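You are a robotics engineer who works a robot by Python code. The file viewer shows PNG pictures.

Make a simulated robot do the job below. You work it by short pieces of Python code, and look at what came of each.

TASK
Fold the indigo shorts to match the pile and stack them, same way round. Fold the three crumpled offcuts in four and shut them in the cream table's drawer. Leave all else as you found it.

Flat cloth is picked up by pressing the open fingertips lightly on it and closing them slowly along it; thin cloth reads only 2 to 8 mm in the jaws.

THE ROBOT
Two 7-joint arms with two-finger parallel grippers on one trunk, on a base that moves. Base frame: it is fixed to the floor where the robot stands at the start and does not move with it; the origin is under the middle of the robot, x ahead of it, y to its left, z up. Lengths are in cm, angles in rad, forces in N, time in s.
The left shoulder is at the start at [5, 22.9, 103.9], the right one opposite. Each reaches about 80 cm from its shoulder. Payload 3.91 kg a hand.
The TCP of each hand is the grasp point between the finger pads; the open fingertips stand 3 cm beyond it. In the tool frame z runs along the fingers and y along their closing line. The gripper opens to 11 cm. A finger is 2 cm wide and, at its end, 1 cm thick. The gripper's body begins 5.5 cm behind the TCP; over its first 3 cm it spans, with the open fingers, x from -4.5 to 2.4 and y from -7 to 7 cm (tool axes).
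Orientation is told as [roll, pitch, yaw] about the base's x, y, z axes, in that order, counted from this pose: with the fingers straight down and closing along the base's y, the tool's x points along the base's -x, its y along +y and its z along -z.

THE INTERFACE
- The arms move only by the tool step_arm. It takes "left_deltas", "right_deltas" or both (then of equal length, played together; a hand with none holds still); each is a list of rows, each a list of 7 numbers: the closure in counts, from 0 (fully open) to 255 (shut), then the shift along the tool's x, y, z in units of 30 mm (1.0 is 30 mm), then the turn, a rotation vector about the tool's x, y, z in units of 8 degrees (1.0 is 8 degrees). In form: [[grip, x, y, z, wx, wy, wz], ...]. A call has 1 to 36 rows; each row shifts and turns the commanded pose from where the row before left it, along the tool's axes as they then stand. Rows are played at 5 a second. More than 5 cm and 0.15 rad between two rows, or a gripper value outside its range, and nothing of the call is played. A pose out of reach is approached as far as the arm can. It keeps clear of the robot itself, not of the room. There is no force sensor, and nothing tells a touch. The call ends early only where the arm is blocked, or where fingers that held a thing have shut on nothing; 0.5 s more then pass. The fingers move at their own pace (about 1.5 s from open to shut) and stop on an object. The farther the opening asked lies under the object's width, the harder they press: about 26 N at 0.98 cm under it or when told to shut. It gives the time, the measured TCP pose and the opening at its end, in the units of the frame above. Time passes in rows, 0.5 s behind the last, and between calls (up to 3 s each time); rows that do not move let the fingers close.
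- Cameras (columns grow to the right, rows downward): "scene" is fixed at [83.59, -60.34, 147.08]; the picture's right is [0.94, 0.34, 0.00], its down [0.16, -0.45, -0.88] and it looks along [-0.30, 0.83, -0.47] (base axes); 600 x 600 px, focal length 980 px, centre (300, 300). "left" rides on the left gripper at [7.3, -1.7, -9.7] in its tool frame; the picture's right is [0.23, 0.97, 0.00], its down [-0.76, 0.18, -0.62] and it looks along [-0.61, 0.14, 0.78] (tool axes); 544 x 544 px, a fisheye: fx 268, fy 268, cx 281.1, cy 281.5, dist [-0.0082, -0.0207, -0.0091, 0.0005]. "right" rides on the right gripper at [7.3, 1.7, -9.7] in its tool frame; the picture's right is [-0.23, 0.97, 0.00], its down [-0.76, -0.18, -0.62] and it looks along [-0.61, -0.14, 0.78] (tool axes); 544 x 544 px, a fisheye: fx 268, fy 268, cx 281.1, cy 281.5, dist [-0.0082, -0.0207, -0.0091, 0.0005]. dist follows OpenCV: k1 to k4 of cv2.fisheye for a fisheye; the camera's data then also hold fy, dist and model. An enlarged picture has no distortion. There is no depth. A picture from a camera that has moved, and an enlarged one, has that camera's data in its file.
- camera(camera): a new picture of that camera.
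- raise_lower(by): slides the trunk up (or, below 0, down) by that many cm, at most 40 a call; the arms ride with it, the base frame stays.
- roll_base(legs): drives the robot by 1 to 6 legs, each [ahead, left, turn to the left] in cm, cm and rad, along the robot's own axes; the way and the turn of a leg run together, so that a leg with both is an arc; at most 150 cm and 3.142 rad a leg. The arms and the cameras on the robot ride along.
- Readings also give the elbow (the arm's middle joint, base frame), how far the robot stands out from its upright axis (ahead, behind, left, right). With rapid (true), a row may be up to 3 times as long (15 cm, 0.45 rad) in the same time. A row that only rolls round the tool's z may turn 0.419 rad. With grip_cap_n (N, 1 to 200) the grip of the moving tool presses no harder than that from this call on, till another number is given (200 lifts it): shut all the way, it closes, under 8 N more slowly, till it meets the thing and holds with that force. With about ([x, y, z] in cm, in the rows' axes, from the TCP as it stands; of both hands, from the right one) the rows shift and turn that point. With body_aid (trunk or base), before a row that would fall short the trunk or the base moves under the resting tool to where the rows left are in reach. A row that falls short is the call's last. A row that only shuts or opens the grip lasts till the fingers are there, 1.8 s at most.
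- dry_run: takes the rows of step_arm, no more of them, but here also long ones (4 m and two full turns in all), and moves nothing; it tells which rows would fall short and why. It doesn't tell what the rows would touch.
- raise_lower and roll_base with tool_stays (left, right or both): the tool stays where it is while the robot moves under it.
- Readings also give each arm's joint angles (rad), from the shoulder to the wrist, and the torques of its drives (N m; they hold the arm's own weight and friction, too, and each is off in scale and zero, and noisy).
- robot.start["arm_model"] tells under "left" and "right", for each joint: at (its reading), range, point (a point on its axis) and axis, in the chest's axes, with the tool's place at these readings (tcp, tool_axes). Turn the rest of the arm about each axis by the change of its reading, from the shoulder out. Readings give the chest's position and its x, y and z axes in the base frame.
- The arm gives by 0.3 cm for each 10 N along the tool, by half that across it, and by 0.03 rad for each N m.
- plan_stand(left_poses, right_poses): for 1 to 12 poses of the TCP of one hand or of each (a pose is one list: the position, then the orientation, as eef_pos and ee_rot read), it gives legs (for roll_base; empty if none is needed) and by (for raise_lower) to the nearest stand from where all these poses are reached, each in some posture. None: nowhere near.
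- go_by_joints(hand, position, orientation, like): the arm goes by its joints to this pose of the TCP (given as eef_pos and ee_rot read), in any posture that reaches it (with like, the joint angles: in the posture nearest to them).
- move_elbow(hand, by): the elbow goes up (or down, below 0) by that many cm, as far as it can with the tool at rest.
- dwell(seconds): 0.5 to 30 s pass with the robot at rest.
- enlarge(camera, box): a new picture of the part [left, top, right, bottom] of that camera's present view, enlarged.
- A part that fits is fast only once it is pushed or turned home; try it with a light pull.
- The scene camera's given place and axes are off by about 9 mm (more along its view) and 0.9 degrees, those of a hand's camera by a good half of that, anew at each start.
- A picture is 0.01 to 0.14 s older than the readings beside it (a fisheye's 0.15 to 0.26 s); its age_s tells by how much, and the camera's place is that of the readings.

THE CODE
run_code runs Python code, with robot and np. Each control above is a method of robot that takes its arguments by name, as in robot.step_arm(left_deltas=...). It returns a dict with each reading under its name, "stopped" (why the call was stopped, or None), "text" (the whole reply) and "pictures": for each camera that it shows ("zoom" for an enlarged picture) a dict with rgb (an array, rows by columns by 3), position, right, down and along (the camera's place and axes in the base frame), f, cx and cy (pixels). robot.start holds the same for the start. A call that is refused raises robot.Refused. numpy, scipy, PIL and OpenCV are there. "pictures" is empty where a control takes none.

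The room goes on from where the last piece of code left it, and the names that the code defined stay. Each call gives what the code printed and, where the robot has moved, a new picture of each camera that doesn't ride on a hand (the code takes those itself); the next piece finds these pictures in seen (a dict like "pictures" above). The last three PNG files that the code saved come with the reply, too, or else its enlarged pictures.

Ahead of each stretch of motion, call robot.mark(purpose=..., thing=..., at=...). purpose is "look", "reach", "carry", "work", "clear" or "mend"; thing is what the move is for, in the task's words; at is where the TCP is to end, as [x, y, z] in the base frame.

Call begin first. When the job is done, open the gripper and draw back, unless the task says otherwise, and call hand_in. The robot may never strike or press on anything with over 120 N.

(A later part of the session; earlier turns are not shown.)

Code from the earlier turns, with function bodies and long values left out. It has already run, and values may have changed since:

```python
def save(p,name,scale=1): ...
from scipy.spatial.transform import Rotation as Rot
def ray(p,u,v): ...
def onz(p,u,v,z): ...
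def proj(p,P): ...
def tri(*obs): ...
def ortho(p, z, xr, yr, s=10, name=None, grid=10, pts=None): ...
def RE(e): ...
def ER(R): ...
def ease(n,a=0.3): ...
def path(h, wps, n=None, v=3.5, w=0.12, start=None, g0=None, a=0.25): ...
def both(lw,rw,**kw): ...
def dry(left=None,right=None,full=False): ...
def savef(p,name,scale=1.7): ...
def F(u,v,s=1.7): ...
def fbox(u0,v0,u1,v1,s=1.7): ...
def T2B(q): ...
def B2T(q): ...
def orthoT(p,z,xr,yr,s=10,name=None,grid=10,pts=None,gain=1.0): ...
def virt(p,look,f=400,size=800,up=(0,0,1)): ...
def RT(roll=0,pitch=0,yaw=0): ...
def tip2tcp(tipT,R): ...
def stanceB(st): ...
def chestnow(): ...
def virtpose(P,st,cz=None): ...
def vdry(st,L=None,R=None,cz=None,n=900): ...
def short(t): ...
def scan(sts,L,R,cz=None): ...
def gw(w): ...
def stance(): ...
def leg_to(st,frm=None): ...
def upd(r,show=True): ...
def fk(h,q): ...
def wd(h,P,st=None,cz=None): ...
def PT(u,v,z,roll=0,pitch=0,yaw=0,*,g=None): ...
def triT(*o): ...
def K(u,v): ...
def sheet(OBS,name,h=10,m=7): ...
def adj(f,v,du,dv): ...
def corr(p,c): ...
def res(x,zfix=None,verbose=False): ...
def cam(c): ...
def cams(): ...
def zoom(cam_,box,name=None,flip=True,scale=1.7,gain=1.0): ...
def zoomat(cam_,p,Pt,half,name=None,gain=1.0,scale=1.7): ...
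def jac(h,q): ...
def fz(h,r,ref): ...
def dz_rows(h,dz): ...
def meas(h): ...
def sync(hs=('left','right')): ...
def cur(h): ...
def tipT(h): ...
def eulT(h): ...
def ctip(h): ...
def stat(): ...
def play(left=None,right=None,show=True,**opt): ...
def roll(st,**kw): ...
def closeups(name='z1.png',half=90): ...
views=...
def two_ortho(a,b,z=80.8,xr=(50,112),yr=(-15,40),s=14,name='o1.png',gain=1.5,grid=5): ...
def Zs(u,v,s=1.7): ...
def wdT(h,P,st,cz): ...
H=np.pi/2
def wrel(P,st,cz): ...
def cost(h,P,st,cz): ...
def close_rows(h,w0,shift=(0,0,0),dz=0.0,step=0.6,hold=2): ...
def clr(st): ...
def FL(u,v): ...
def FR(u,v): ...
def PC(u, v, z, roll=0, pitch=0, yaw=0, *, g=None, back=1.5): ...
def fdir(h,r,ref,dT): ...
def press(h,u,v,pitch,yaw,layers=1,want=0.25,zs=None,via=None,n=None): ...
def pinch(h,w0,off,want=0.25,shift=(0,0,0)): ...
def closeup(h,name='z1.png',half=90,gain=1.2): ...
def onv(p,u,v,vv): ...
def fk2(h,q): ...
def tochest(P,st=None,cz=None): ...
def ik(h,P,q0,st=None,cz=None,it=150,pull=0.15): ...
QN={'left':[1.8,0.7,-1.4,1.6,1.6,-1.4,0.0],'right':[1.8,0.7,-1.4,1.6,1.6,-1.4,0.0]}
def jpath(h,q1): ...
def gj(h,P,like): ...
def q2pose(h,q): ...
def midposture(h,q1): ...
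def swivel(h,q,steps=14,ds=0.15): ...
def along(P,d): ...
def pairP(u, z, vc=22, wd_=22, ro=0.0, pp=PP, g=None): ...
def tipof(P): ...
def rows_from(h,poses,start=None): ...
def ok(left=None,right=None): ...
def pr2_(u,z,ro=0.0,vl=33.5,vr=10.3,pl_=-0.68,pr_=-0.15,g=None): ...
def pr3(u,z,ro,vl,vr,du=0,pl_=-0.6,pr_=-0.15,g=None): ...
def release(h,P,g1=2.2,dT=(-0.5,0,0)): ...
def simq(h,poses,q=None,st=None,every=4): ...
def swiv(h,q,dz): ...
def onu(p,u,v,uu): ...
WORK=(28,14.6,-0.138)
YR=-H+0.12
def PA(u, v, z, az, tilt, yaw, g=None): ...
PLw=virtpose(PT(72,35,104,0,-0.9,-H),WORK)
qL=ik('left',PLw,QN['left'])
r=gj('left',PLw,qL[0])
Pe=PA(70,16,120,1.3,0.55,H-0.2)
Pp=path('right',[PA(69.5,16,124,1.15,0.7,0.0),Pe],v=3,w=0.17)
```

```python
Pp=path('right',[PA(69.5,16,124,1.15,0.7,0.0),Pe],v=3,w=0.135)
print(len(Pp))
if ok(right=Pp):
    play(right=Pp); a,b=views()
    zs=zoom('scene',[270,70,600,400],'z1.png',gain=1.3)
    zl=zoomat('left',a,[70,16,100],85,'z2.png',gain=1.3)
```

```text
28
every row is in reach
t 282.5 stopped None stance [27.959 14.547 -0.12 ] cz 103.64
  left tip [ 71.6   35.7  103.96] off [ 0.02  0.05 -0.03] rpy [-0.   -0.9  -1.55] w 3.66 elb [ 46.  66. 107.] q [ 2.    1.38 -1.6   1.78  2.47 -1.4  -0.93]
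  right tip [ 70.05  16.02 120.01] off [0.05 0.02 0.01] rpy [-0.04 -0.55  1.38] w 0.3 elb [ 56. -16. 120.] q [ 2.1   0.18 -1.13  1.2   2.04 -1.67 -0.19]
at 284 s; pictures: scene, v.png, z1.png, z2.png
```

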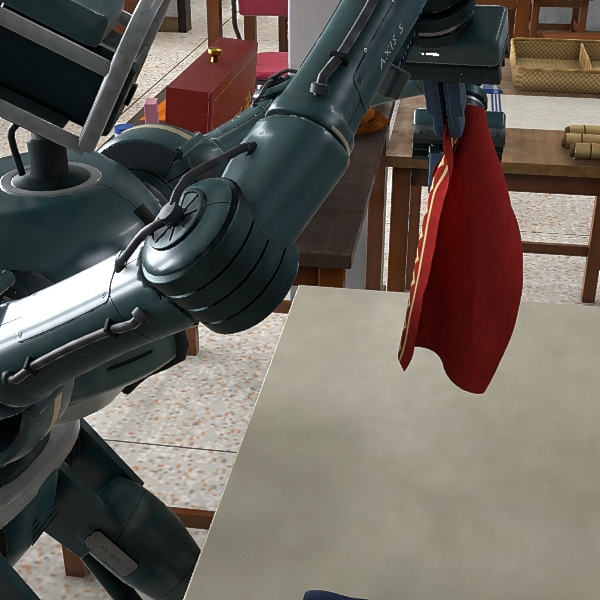

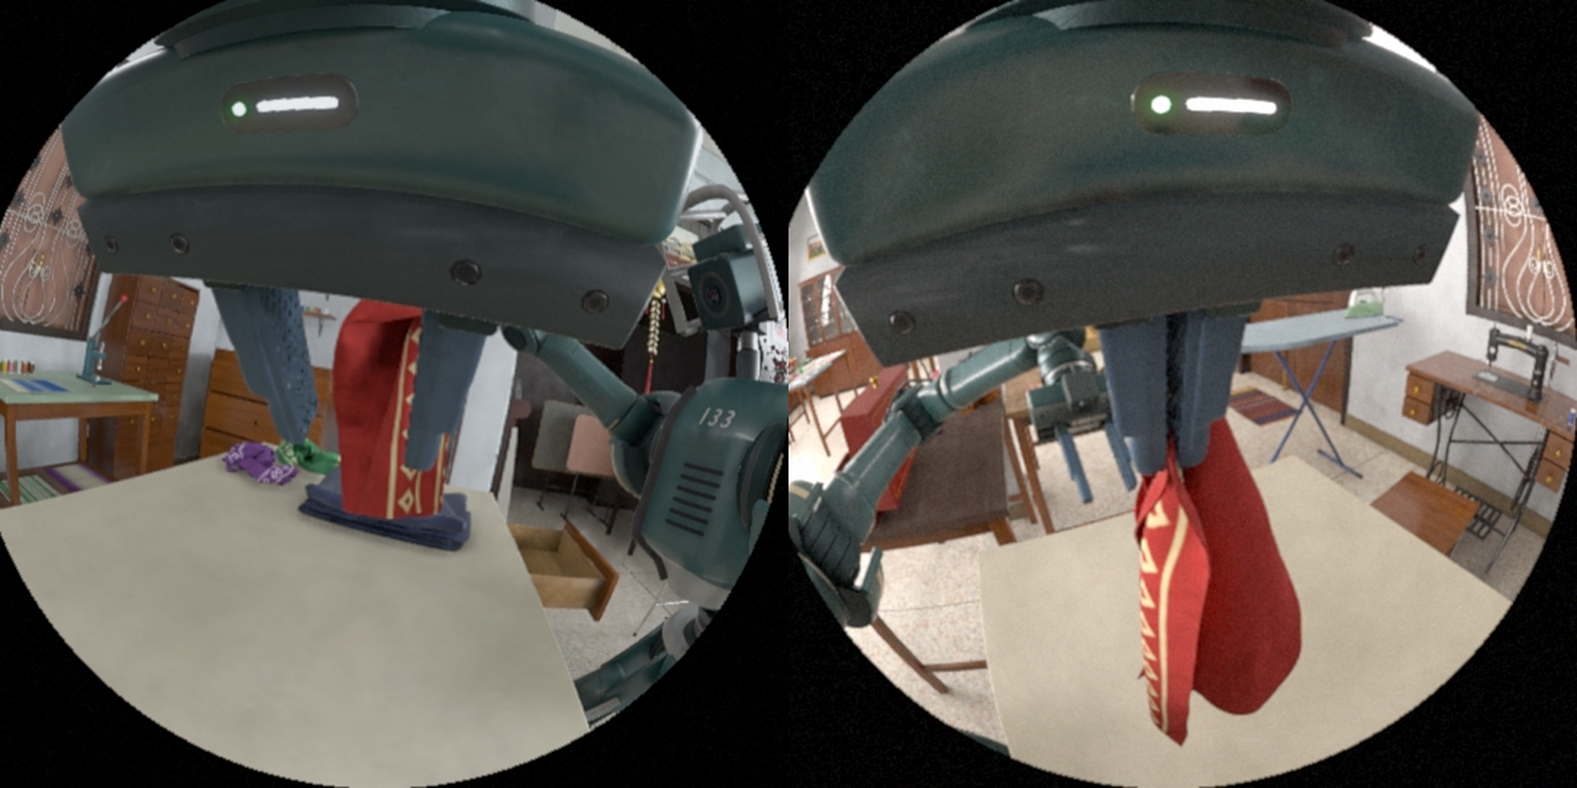

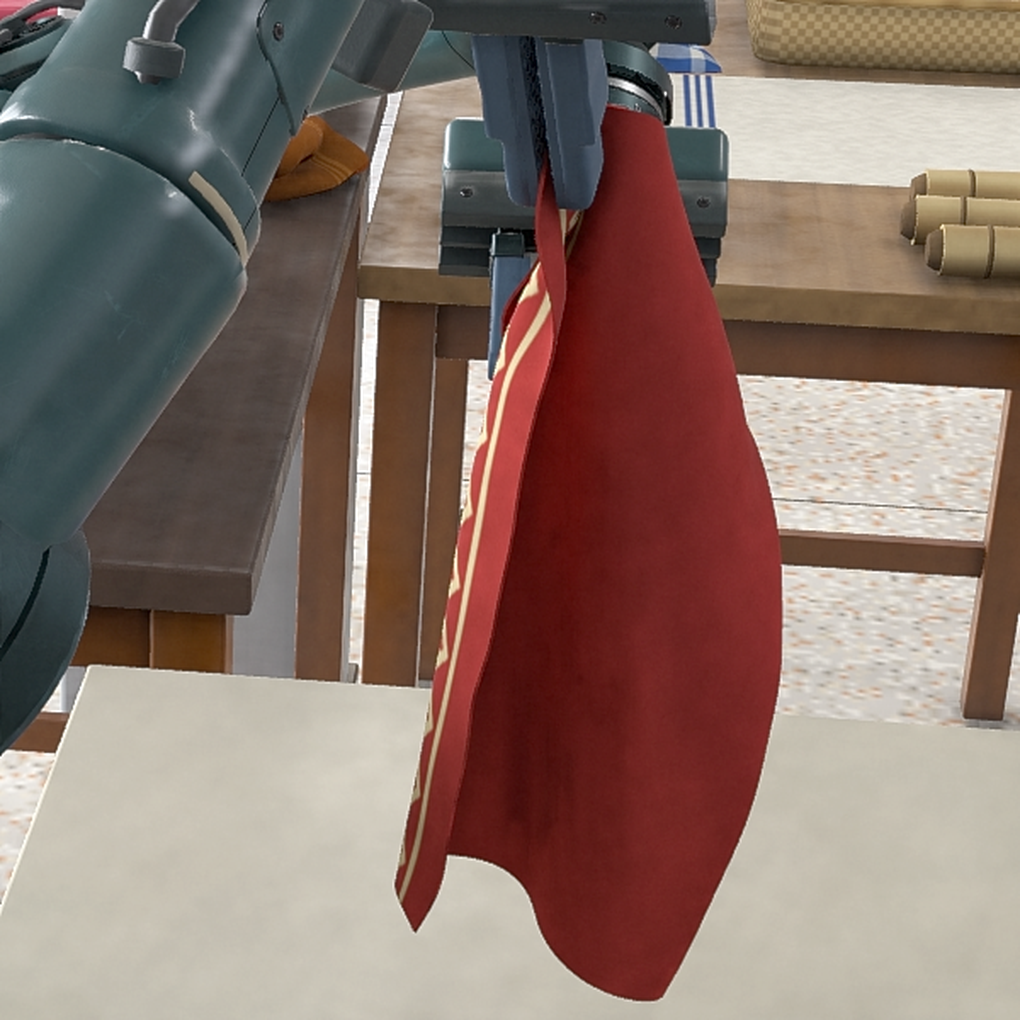

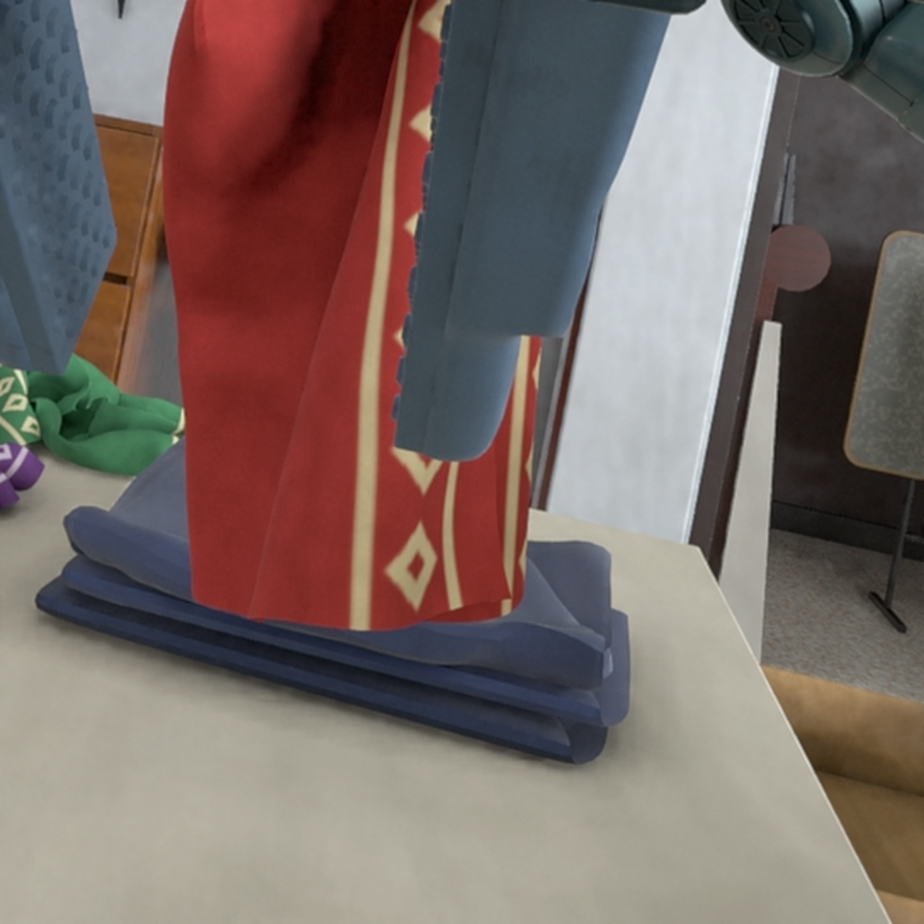

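```python
zr=zoomat('right',b,[68,11,97],45,'z2.png',gain=1.3)
X,e=triT((zs,*Zs(416,932)),(b,*FR(1181,745))); print('c4',X,e)
print('tips',proj(zs,T2B(tipT('right')))*1.7)
print('stripe end',triT((zs,*Zs(402,900)),(b,*FR(1165,728))))
```

```text
c4 [67.67 12.52 94.88] [0.2, 0.2]
tips [536.96203441 172.75200609]
stripe end (array([67.18, 14.69, 94.81]), [0.08, 0.08])
at 284 s; pictures: z2.png
```

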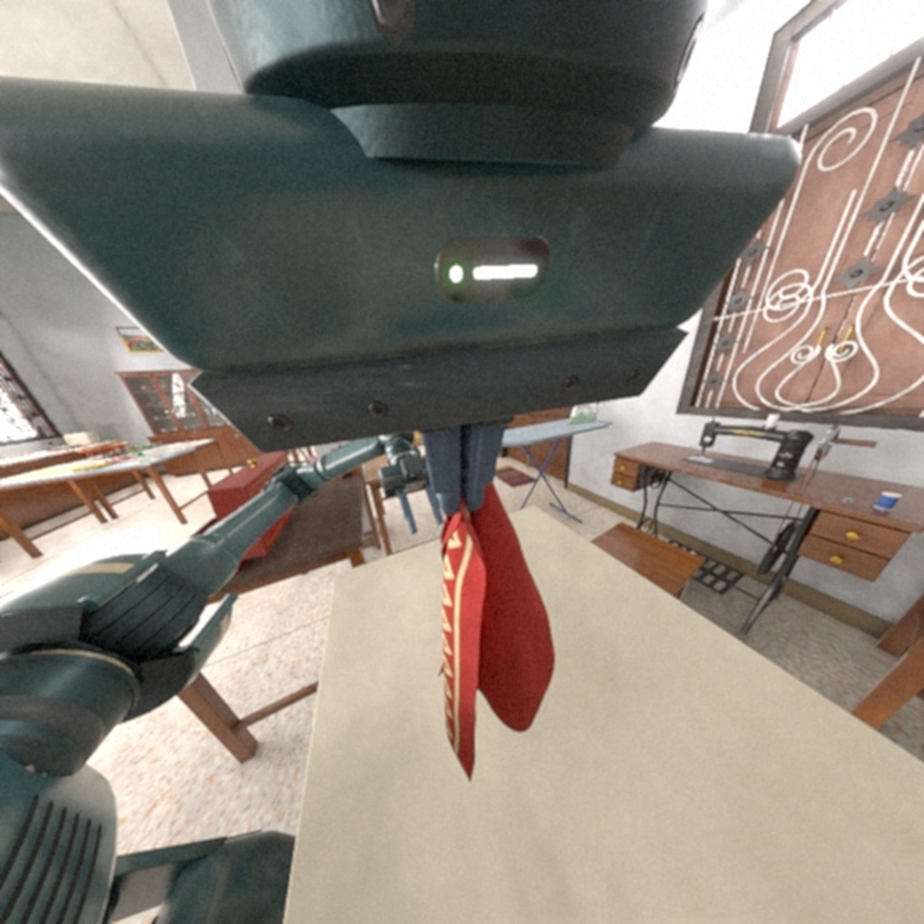

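```python
def spun(dpsi,u,v,z):
    Pe=PA(u,v,z,1.3+dpsi,0.55,H-0.2+dpsi)
    c=np.array([u,v,z])+Rot.from_euler('z',dpsi).apply(np.array([67.67,12.52,94.88])-np.array([70.05,16.02,120.0]))
    return Pe,c,-1.35+dpsi+np.pi
for dpsi,pos in ((-2.0,(77,8,116)),(-2.1,(76,10,116)),(-1.9,(78,10,117))):
    Pe,c,azL=spun(dpsi,*pos)
    d=np.array([np.cos(azL),np.sin(azL),0])
    PLg=PT(*(c+2.4*d+[0,0,1.0]),0,-1.2,azL); PLa=along(PLg,-6)
    L,R=both([PT(64,25,101,0,-1.0,-0.9),PLa],[PA(74,12,118,1.3+dpsi/2,0.55,H-0.2+dpsi/2),Pe],v=3,w=0.13)
    print(dpsi,c.round(1),round(azL,2),len(L),wd('left',PLa),wd('right',Pe)); dry(L+[PLg],R+[Pe])
```

```text
-2.0 [74.8 11.6 90.9] -0.21 20 25.8 54.8
left hand would fall short: row 9, 10, 11, 12, 13, 14, 15, 16, 17, 18, 19, 20, 21 (row 9: joint 4 at its end (1 is at the shoulder); short by 1.7 cm and 0.087 rad; another posture of the arm reaches the last pose; with body_aid the robot looks for a place from which the rows are in reach)
-2.1 [74.2 13.8 90.9] -0.31 21 22.4 55.9
left hand would fall short: row 10, 11, 12, 13, 14, 15, 16, 17, 18, 19, 20, 21, 22 (row 10: joint 4 at its end (1 is at the shoulder); short by 1.6 cm and 0.087 rad; another posture of the arm reaches the last pose; with body_aid the robot looks for a place from which the rows are in reach)
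-1.9 [75.5 13.4 91.9] -0.11 19 26.3 56.0
left hand would fall short: row 8, 9, 10, 11, 12, 13, 14, 15, 16, 17, 18, 19, 20 (row 8: joint 4 at its end (1 is at the shoulder); short by 1.2 cm and 0.07 rad; another posture of the arm reaches the last pose; with body_aid the robot looks for a place from which the rows are in reach)
at 284 s; pictures: scene
```

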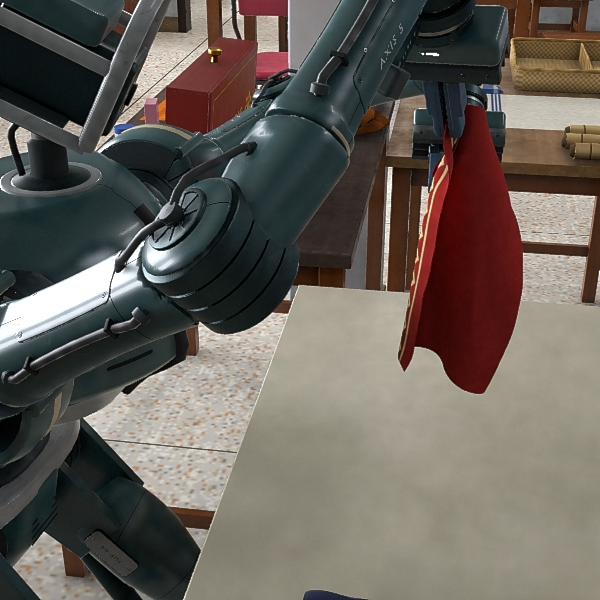

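```python
for dpsi,pos in ((-2.2,(80,2,116)),(-2.3,(80,3,116)),(-2.1,(81,2,116))):
    Pe,c,azL=spun(dpsi,*pos)
    d=np.array([np.cos(azL),np.sin(azL),0])
    PLg=PT(*(c+2.4*d+[0,0,1.0]),0,-1.2,azL); PLa=along(PLg,-6)
    L,R=both([PT(74,22,99,0,-1.05,-1.05),PLa],[PA(77,7,118,1.3+dpsi/2,0.55,H-0.2+dpsi/2),Pe],v=3,w=0.13)
    print(dpsi,c.round(1),round(azL,2),len(L),wd('left',PLa),wd('right',Pe)); dry(L+[PLg],R+[Pe])
```

```text
-2.2 [78.6  6.  90.9] -0.41 22 30.1 56.4
every row is in reach
-2.3 [79.   7.1 90.9] -0.51 23 29.0 57.7
every row is in reach
-2.1 [79.2  5.8 90.9] -0.31 21 31.6 56.2
every row is in reach
at 284 s; pictures: scene
```

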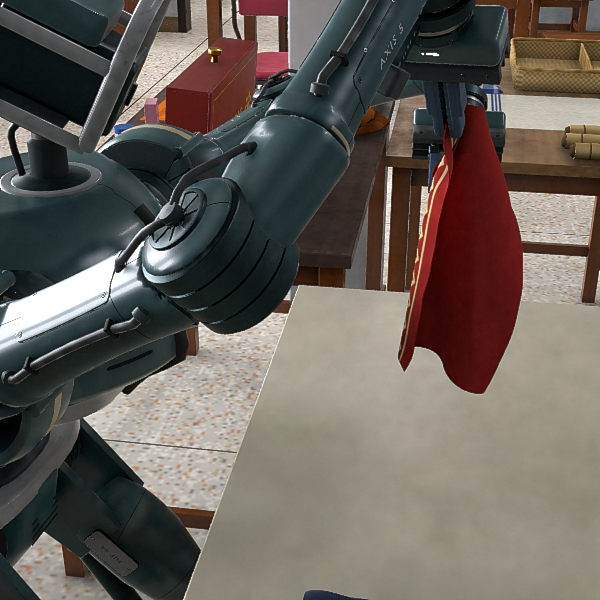

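```python
dpsi=-2.2; Pe,c,azL=spun(dpsi,80,2,116); d=np.array([np.cos(azL),np.sin(azL),0])
PLg=PT(*(c+2.4*d+[0,0,1.0]),0,-1.2,azL,g=gw(3.6)); PLa=along(PLg,-6.5)
L,R=both([PT(75,22,99,0,-1.05,-1.05),PLa],[PA(77,7,118,1.3+dpsi/2,0.55,H-0.2+dpsi/2),Pe],v=3,w=0.13)
q_=simq('left',L,every=5)
robot.mark(purpose='reach',thing='red offcut, free corner',at=[float(x) for x in PLg[0]])
if max(q_[1],0)<1.5 and ok(L,R):
    play(L,R); a,b=views()
    zs=zoom('scene',[400,300,600,500],'z1.png',gain=1.3)
    zl=zoomat('left',a,c,75,'z2.png',gain=1.3)
```

```text
0 [ 1.99  1.38 -1.6   1.79  2.47 -1.37 -0.92] [12. 53.  3.]
5 [ 1.96  1.37 -1.65  1.99  2.31 -1.   -0.67] [12. 53.  3.]
10 [ 1.98  1.23 -1.81  2.25  1.6  -0.56  0.2 ] [16. 52.  4.]
15 [ 1.75  0.83 -1.7   2.37  0.56 -1.01  1.37] [27. 45.  4.]
20 [ 1.66  0.44 -1.7   2.27  0.37 -1.48  1.66] [34. 34.  2.]
21 [ 1.66  0.42 -1.7   2.26  0.37 -1.51  1.68] [34. 34.  2.]
every row is in reach
t 288.7 stopped None stance [27.961 14.557 -0.12 ] cz 103.73
  left tip [75.17  7.51 94.25] off [-0.04  0.07  0.01] rpy [-0.01 -1.2  -0.4 ] w 3.66 elb [ 66.  44. 106.] q [ 1.66  0.42 -1.7   2.26  0.36 -1.5   1.68]
  right tip [ 79.98   2.08 116.  ] off [-0.02  0.08 -0.  ] rpy [-0.04 -0.55 -0.82] w 0.3 elb [ 53.  -9. 125.] q [ 2.36 -0.02 -1.83  0.92  1.79 -1.89  1.48]
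at 290 s; pictures: scene, v.png, z1.png, z2.png
```

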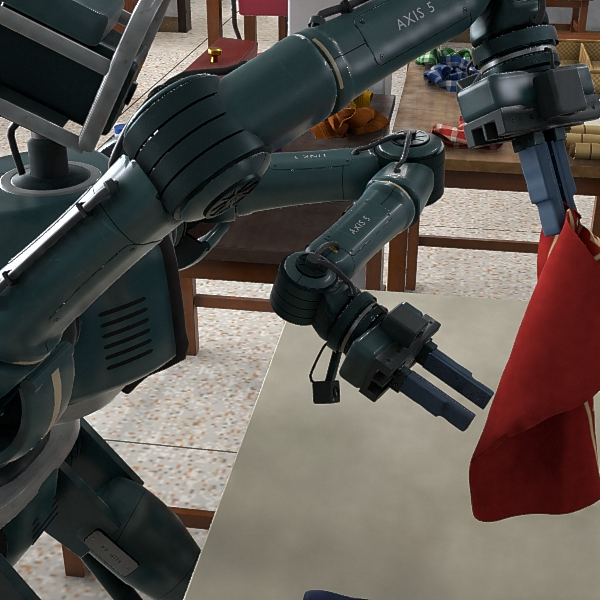

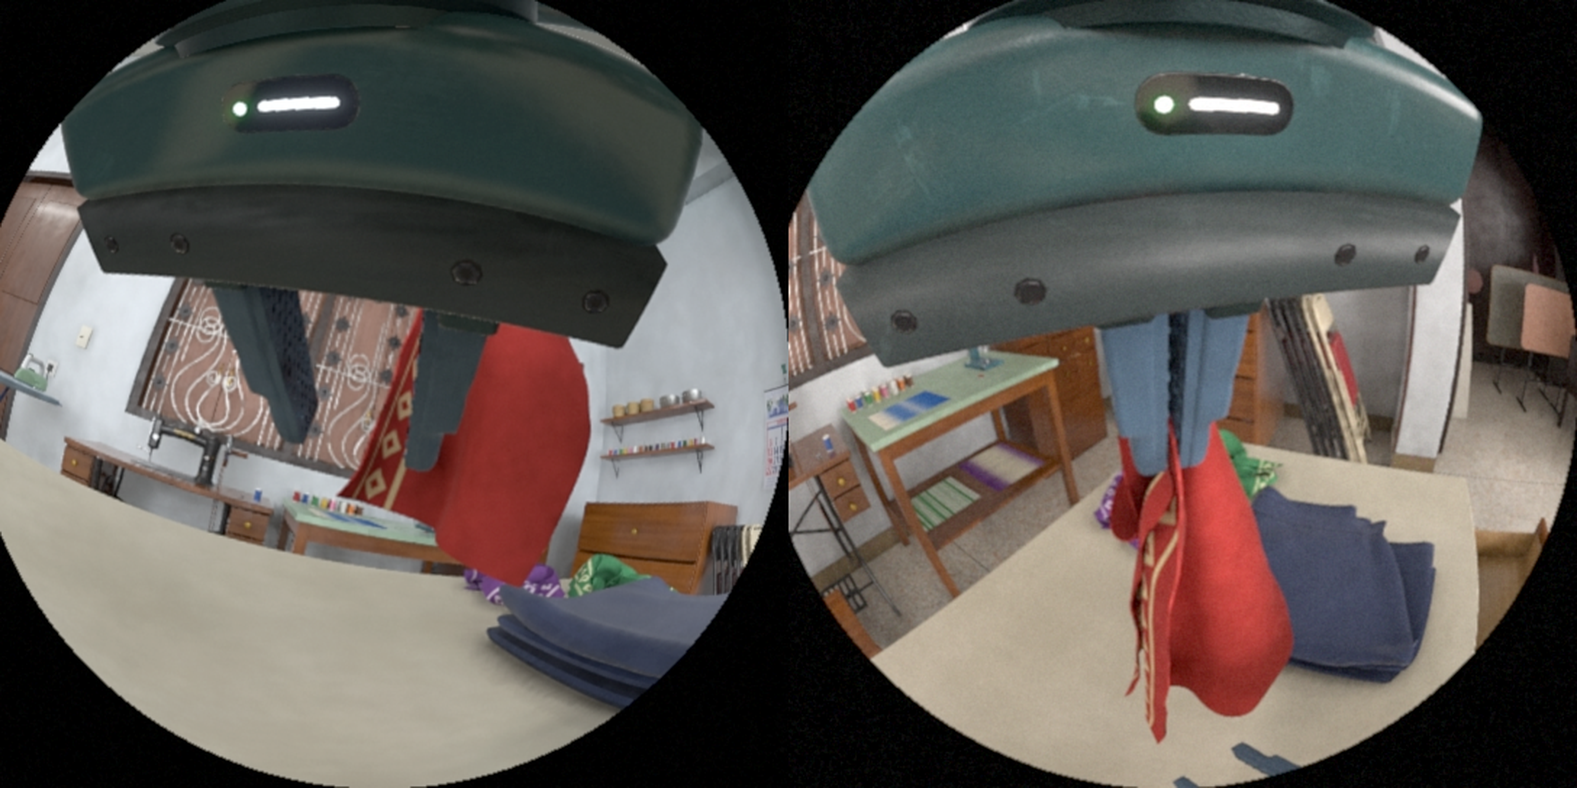

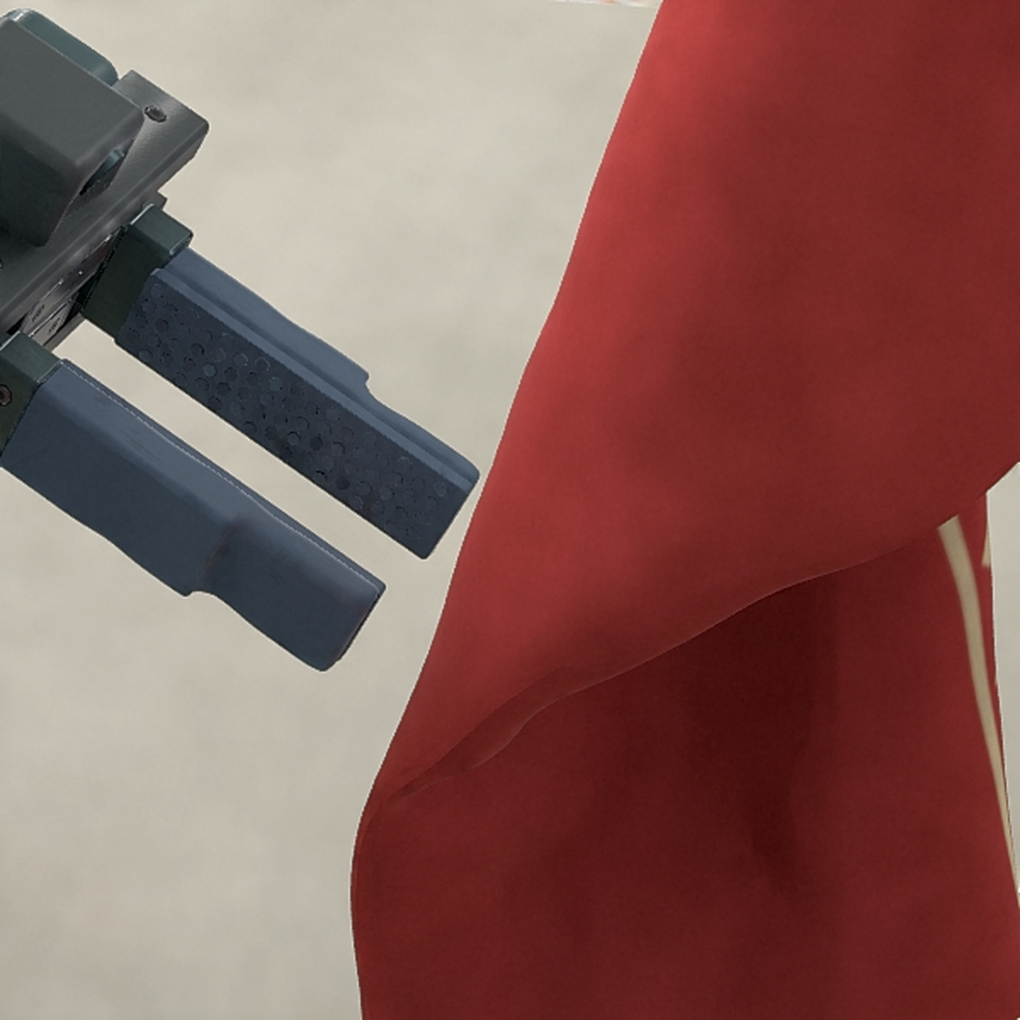

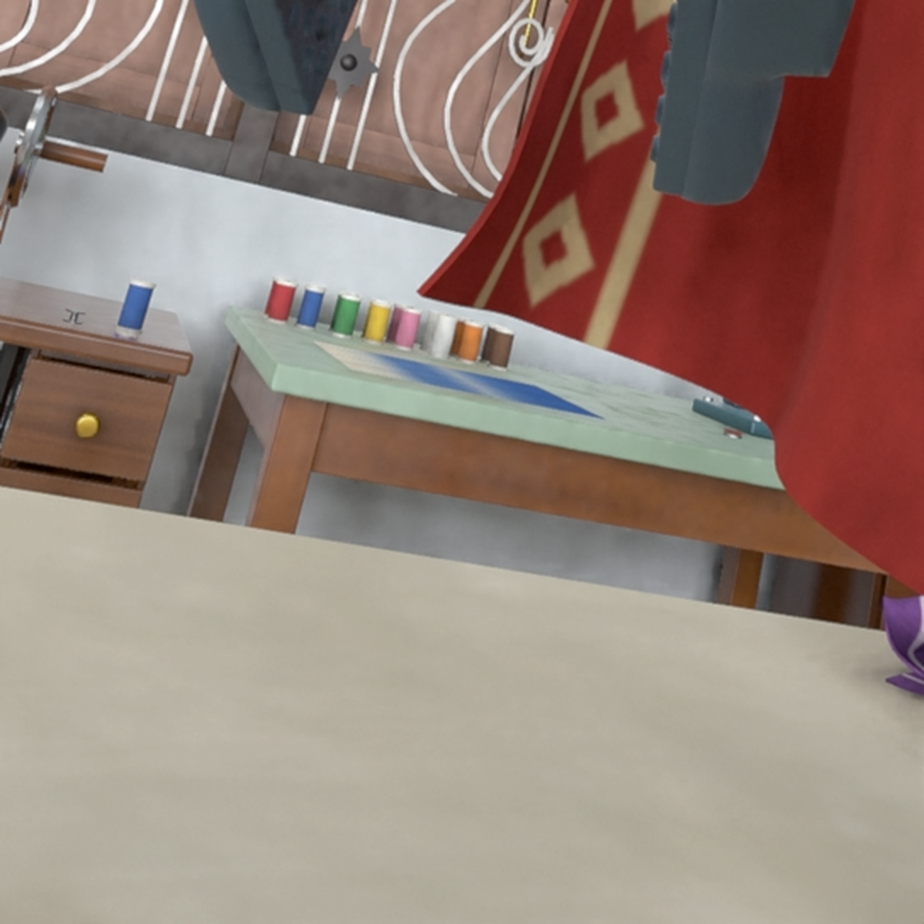

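```python
zr=zoom('right',[255,25,335,105],'z1.png',gain=1.3)
X,e=triT((zl,*F(419,293)),(b,*FR(1159,742))); print('c4',X,e)
print('stripe',triT((zl,*F(480,306)),(b,*FR(1149,726))))
print('left tips in right cam',[((543-proj(b,meas('left')[0]+meas('left')[1].apply([0,s_*2.3,3])))*1.45+[789,0]).round(0) for s_ in(1,-1)])
print(B2T(b['position']),B2T(a['position']))
```

```text
c4 [79.98  6.75 91.72] [0.01, 0.01]
stripe (array([81.45,  5.58, 91.66]), [0.16, 0.16])
left tips in right cam [array([1184.,  780.]), array([1239.,  748.])]
[ 73.28275434  12.28156682 123.01467765] [61.32504759 11.03518658 92.30854676]
at 290 s; pictures: z1.png
```

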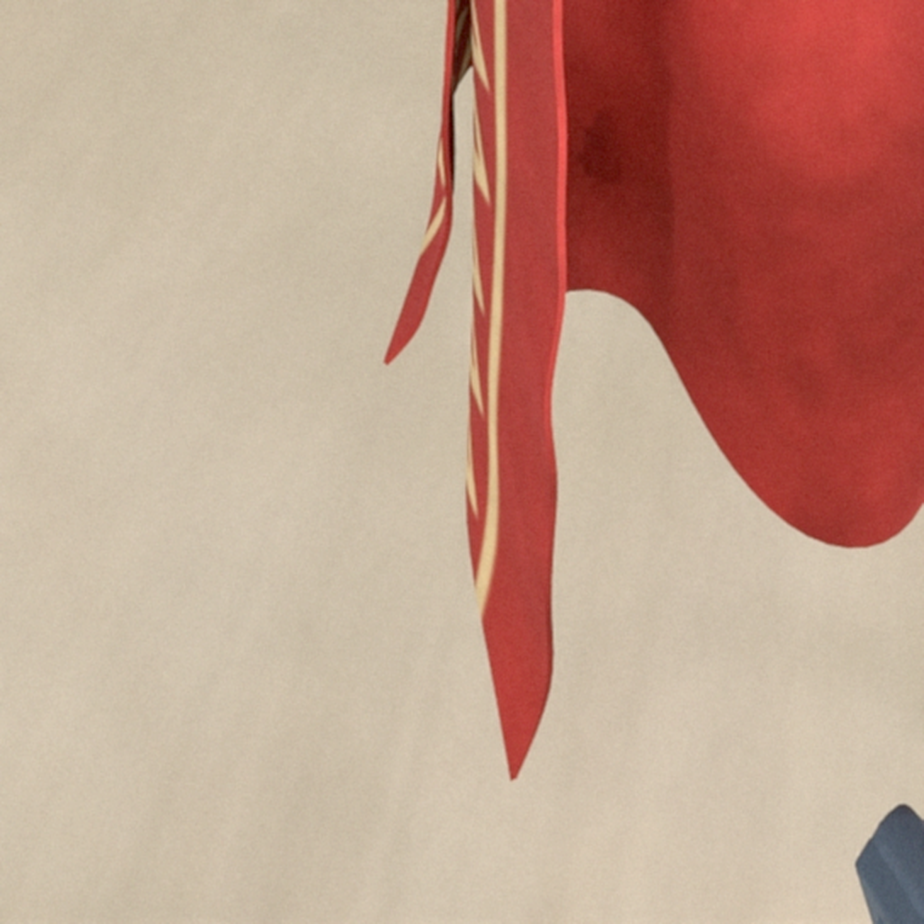

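```python
print('c3',[B2T(onz(zr,*F(386,363),zz)).round(1) for zz in (90,91.5)])
azL=-0.58; d=np.array([np.cos(azL),np.sin(azL),0]); c=np.array([79.98,6.75,91.72])
PLg=PT(*(c+2.3*d+[0,0,1.0]),0,-1.33,azL,g=gw(3.0))
L=path('left',[along(PLg,-3.5),PLg],v=1.6)
if ok(left=L):
    play(left=L,show=False); za=closeup('left','z2.png',half=80,gain=1.5)
    zr=zoom('right',[255,25,335,105],'z1.png',gain=1.3); stat()
```

```text
c3 [array([85.4,  3.7, 90. ]), array([84.8,  4.1, 91.5])]
every row is in reach
t 291.3 stopped None stance [27.961 14.557 -0.12 ] cz 103.76
  left tip [81.89  5.55 92.72] off [-0.01  0.06 -0.  ] rpy [-0.01 -1.33 -0.57] w 3.15 elb [ 65.  47. 104.] q [ 1.58  0.51 -1.78  2.06  0.09 -1.07  1.66]
  right tip [ 79.98   2.07 115.99] off [-0.02  0.07 -0.01] rpy [-0.04 -0.55 -0.81] w 0.3 elb [ 53.  -9. 125.] q [ 2.36 -0.02 -1.83  0.93  1.78 -1.89  1.48]
at 291 s; pictures: scene, z2.png, z1.png
```

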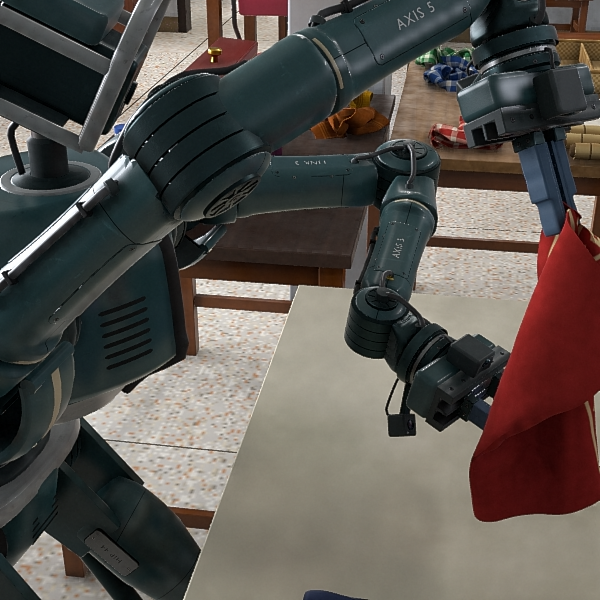

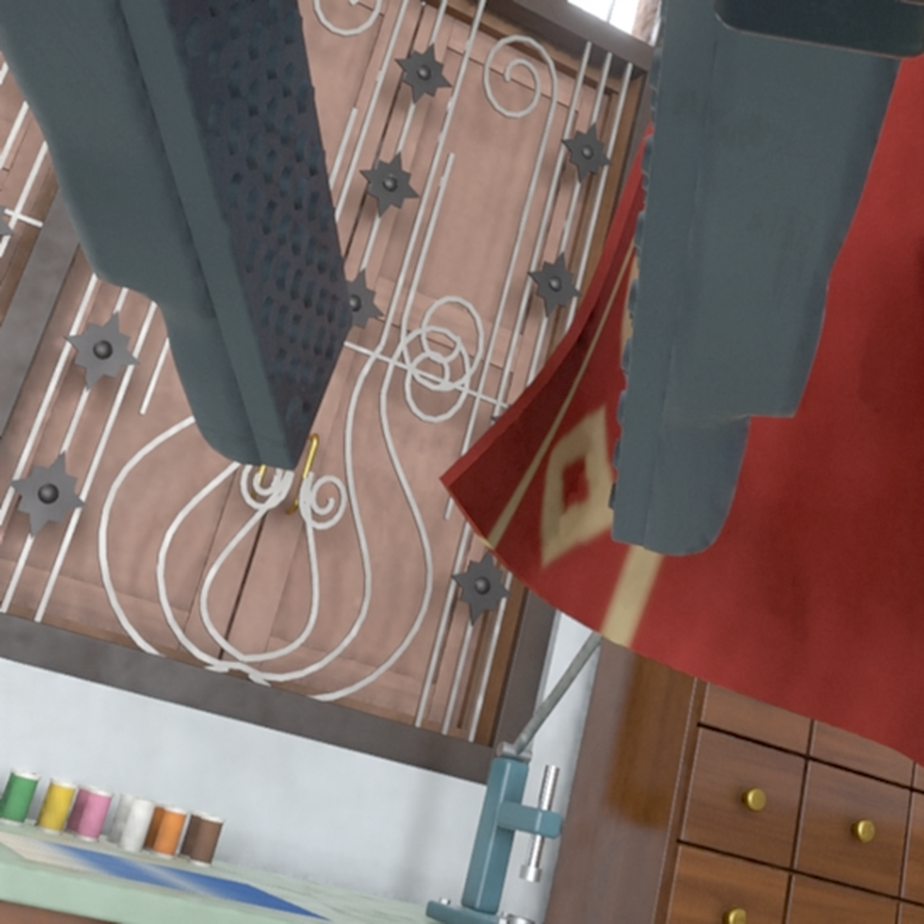

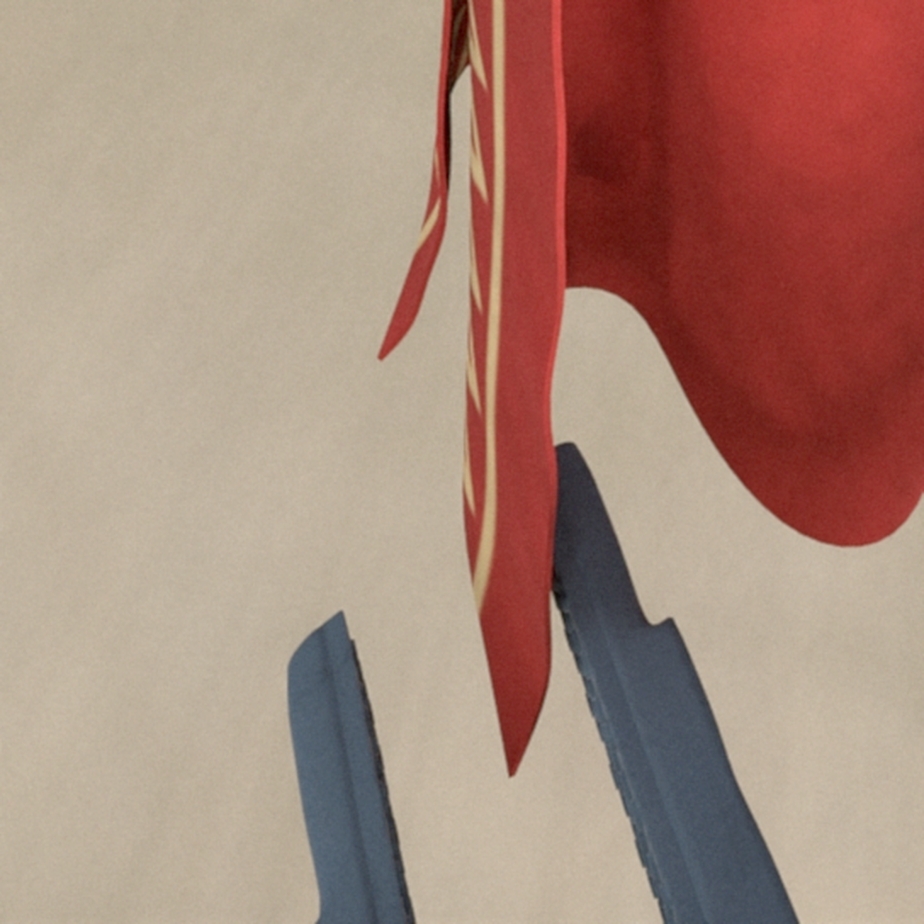

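```python
play(left=close_rows('left',3.0,step=0.75,hold=2))
Lh=PT(74,25,121,0,-0.8,-H)
robot.mark(purpose='mend',thing='red offcut, hang it open from one corner',at=[float(x) for x in Lh[0]])
L1,R1=both([PT(79,14,98,0,-1.2,-0.85),PT(76,22,108,0,-1.0,-1.2),PT(75,24,116,0,-0.85,-1.45)],[PA(77,2,115,0.3,0.55,0.1)],v=3,w=0.13)
L2=path('left',[Lh],n=14,start=L1[-1][:2],g0=255)
R2=path('right',[PA(76,0,114,0.5,0.6,0.3,g=gw(2.5)),PA(73,-3,110,1.0,0.8,0.9,g=gw(3.6)),PT(72,-1,104,0,-1.0,1.35)],n=14,start=R1[-1][:2],g0=255)
print(len(L1),max(np.linalg.norm(tipof(l_)-tipof(r_)) for l_,r_ in zip(L1,R1)), max(np.abs(np.linalg.norm(np.array(rows_from('right',R1+R2))[:,4:],axis=1)))*np.radians(8))
q_=simq('left',L1+L2,every=6)
ok(L1+L2,R1+R2)
```

```text
t 293.0 stopped None stance [27.951 14.559 -0.12 ] cz 103.76
  left tip [81.91  5.55 92.72] off [ 0.01  0.06 -0.  ] rpy [-0.01 -1.33 -0.57] w 0.18 elb [ 65.  47. 104.] q [ 1.58  0.51 -1.78  2.06  0.09 -1.07  1.66]
  right tip [ 79.99   2.07 115.98] off [-0.01  0.07 -0.02] rpy [-0.04 -0.55 -0.81] w 0.3 elb [ 53.  -9. 125.] q [ 2.36 -0.02 -1.83  0.93  1.78 -1.89  1.48]
15 23.411282231179083 0.1157656964039566
0 [ 1.6   0.54 -1.78  2.08  0.11 -1.04  1.64] [33. 37.  0.]
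6 [ 2.37  0.95 -2.28  2.19  1.16 -0.26  0.82] [19. 47. 13.]
12 [ 2.42  0.98 -1.92  1.68  2.55 -1.14 -0.61] [18. 48. 14.]
18 [ 2.43  0.9  -1.88  1.51  2.61 -1.32 -0.68] [19. 46. 15.]
24 [ 2.45  0.84 -1.85  1.39  2.65 -1.45 -0.72] [20. 45. 17.]
28 [ 2.45  0.81 -1.84  1.33  2.67 -1.51 -0.74] [20. 44. 17.]
every row is in reach
at 293 s; pictures: scene
```

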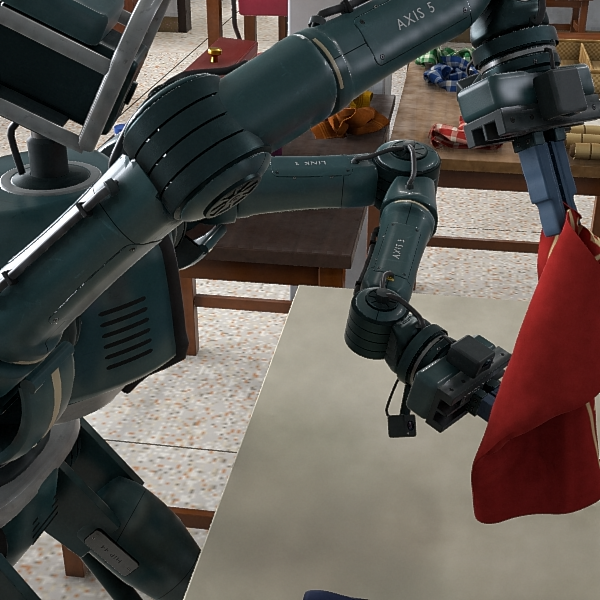

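```python
play(L1+L2,R1+R2); a,b=views()
zs=zoom('scene',[330,80,600,440],'z1.png',gain=1.3)
```

```text
t 299.7 stopped None stance [27.944 14.571 -0.12 ] cz 103.72
  left tip [ 73.98  25.05 120.98] off [-0.02  0.05 -0.02] rpy [-0.   -0.8  -1.57] w 0.18 elb [ 54.  56. 119.] q [ 2.34  0.83 -1.65  1.33  2.57 -1.55 -0.67]
  right tip [ 72.    -0.97 104.03] off [0.   0.03 0.03] rpy [-0.   -1.    1.35] w 3.48 elb [ 45. -36. 105.] q [ 1.62  1.   -1.24  1.81  2.28 -1.11 -0.67]
at 302 s; pictures: scene, v.png, z1.png
```

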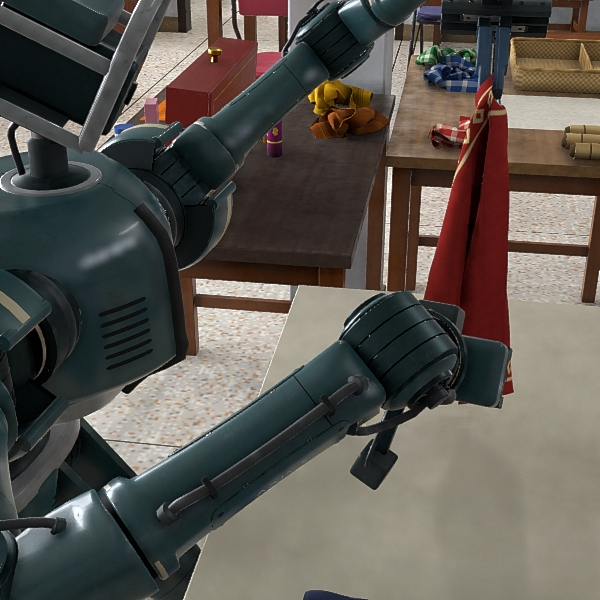

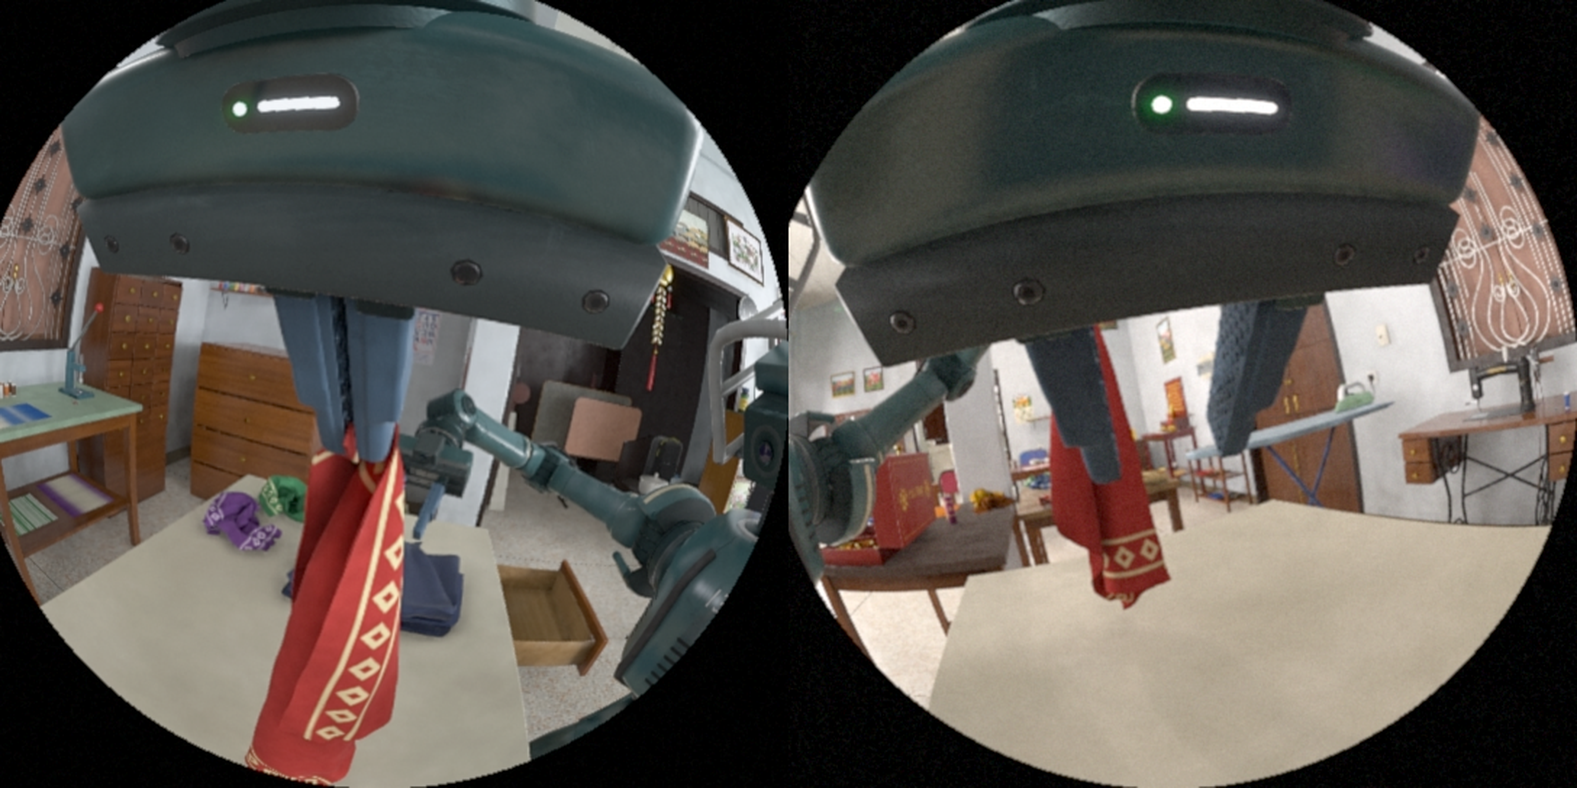

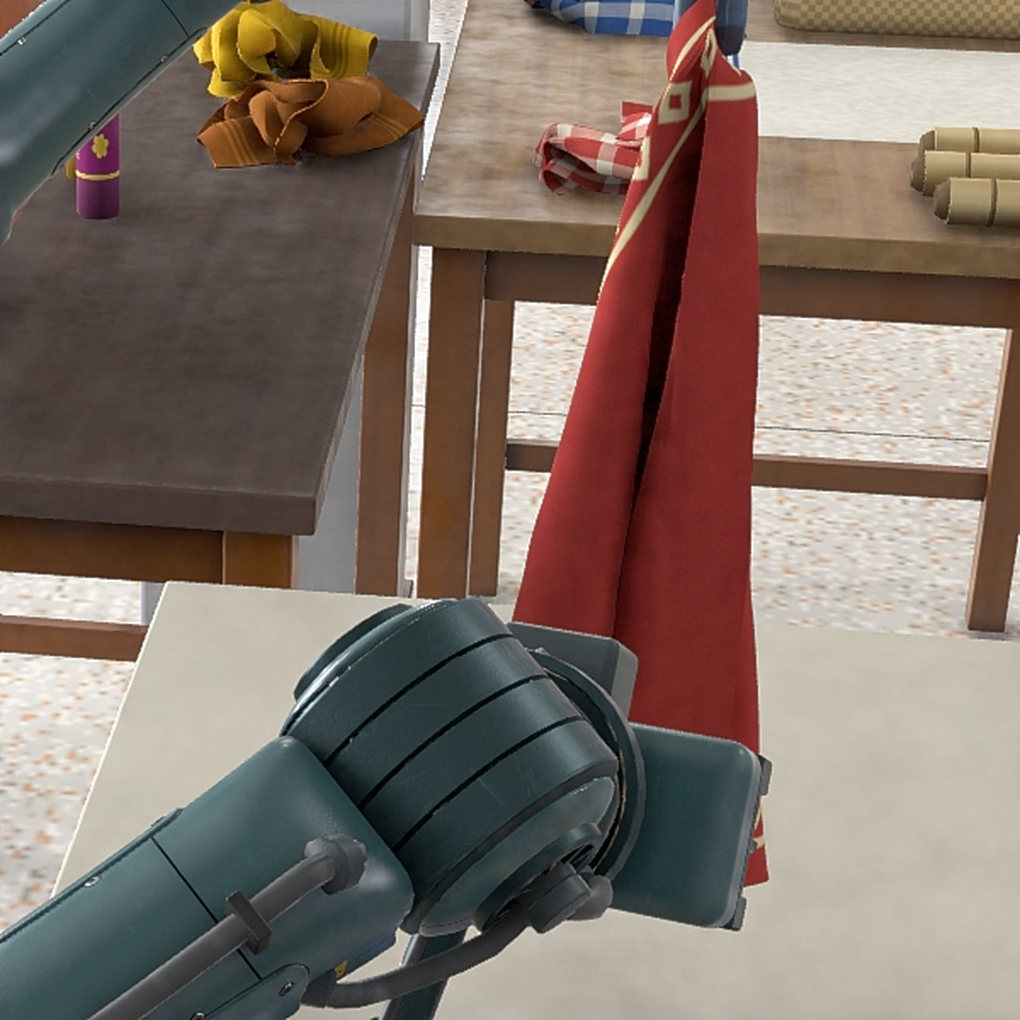

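```python
zl=zoom('left',[262,12,362,112],'z1.png',gain=1.3)
zr=zoomat('right',b,[72,25,93],55,'z2.png',gain=1.5)
print(B2T(a['position']))
for px in [(352,742),(305,738),(390,718),(280,722),(395,690),(250,750)]:
    print(px,[B2T(onz(a,*FL(*px),zz)).round(1) for zz in (93,96)])
```

```text
[ 71.67642212  38.74452086 124.60416569]
(352, 742) [array([71.1, 21.3, 93. ]), array([71.2, 22.9, 96. ])]
(305, 738) [array([74.9, 22.2, 93. ]), array([74.6, 23.8, 96. ])]
(390, 718) [array([68.5, 17.3, 93. ]), array([68.8, 19.4, 96. ])]
(280, 722) [array([77.3, 21.2, 93. ]), array([76.8, 22.9, 96. ])]
(395, 690) [array([68.5, 13.4, 93. ]), array([68.8, 15.8, 96. ])]
(250, 750) [array([78.4, 25.8, 93. ]), array([77.8, 27. , 96. ])]
at 302 s; pictures: z1.png, z2.png
```

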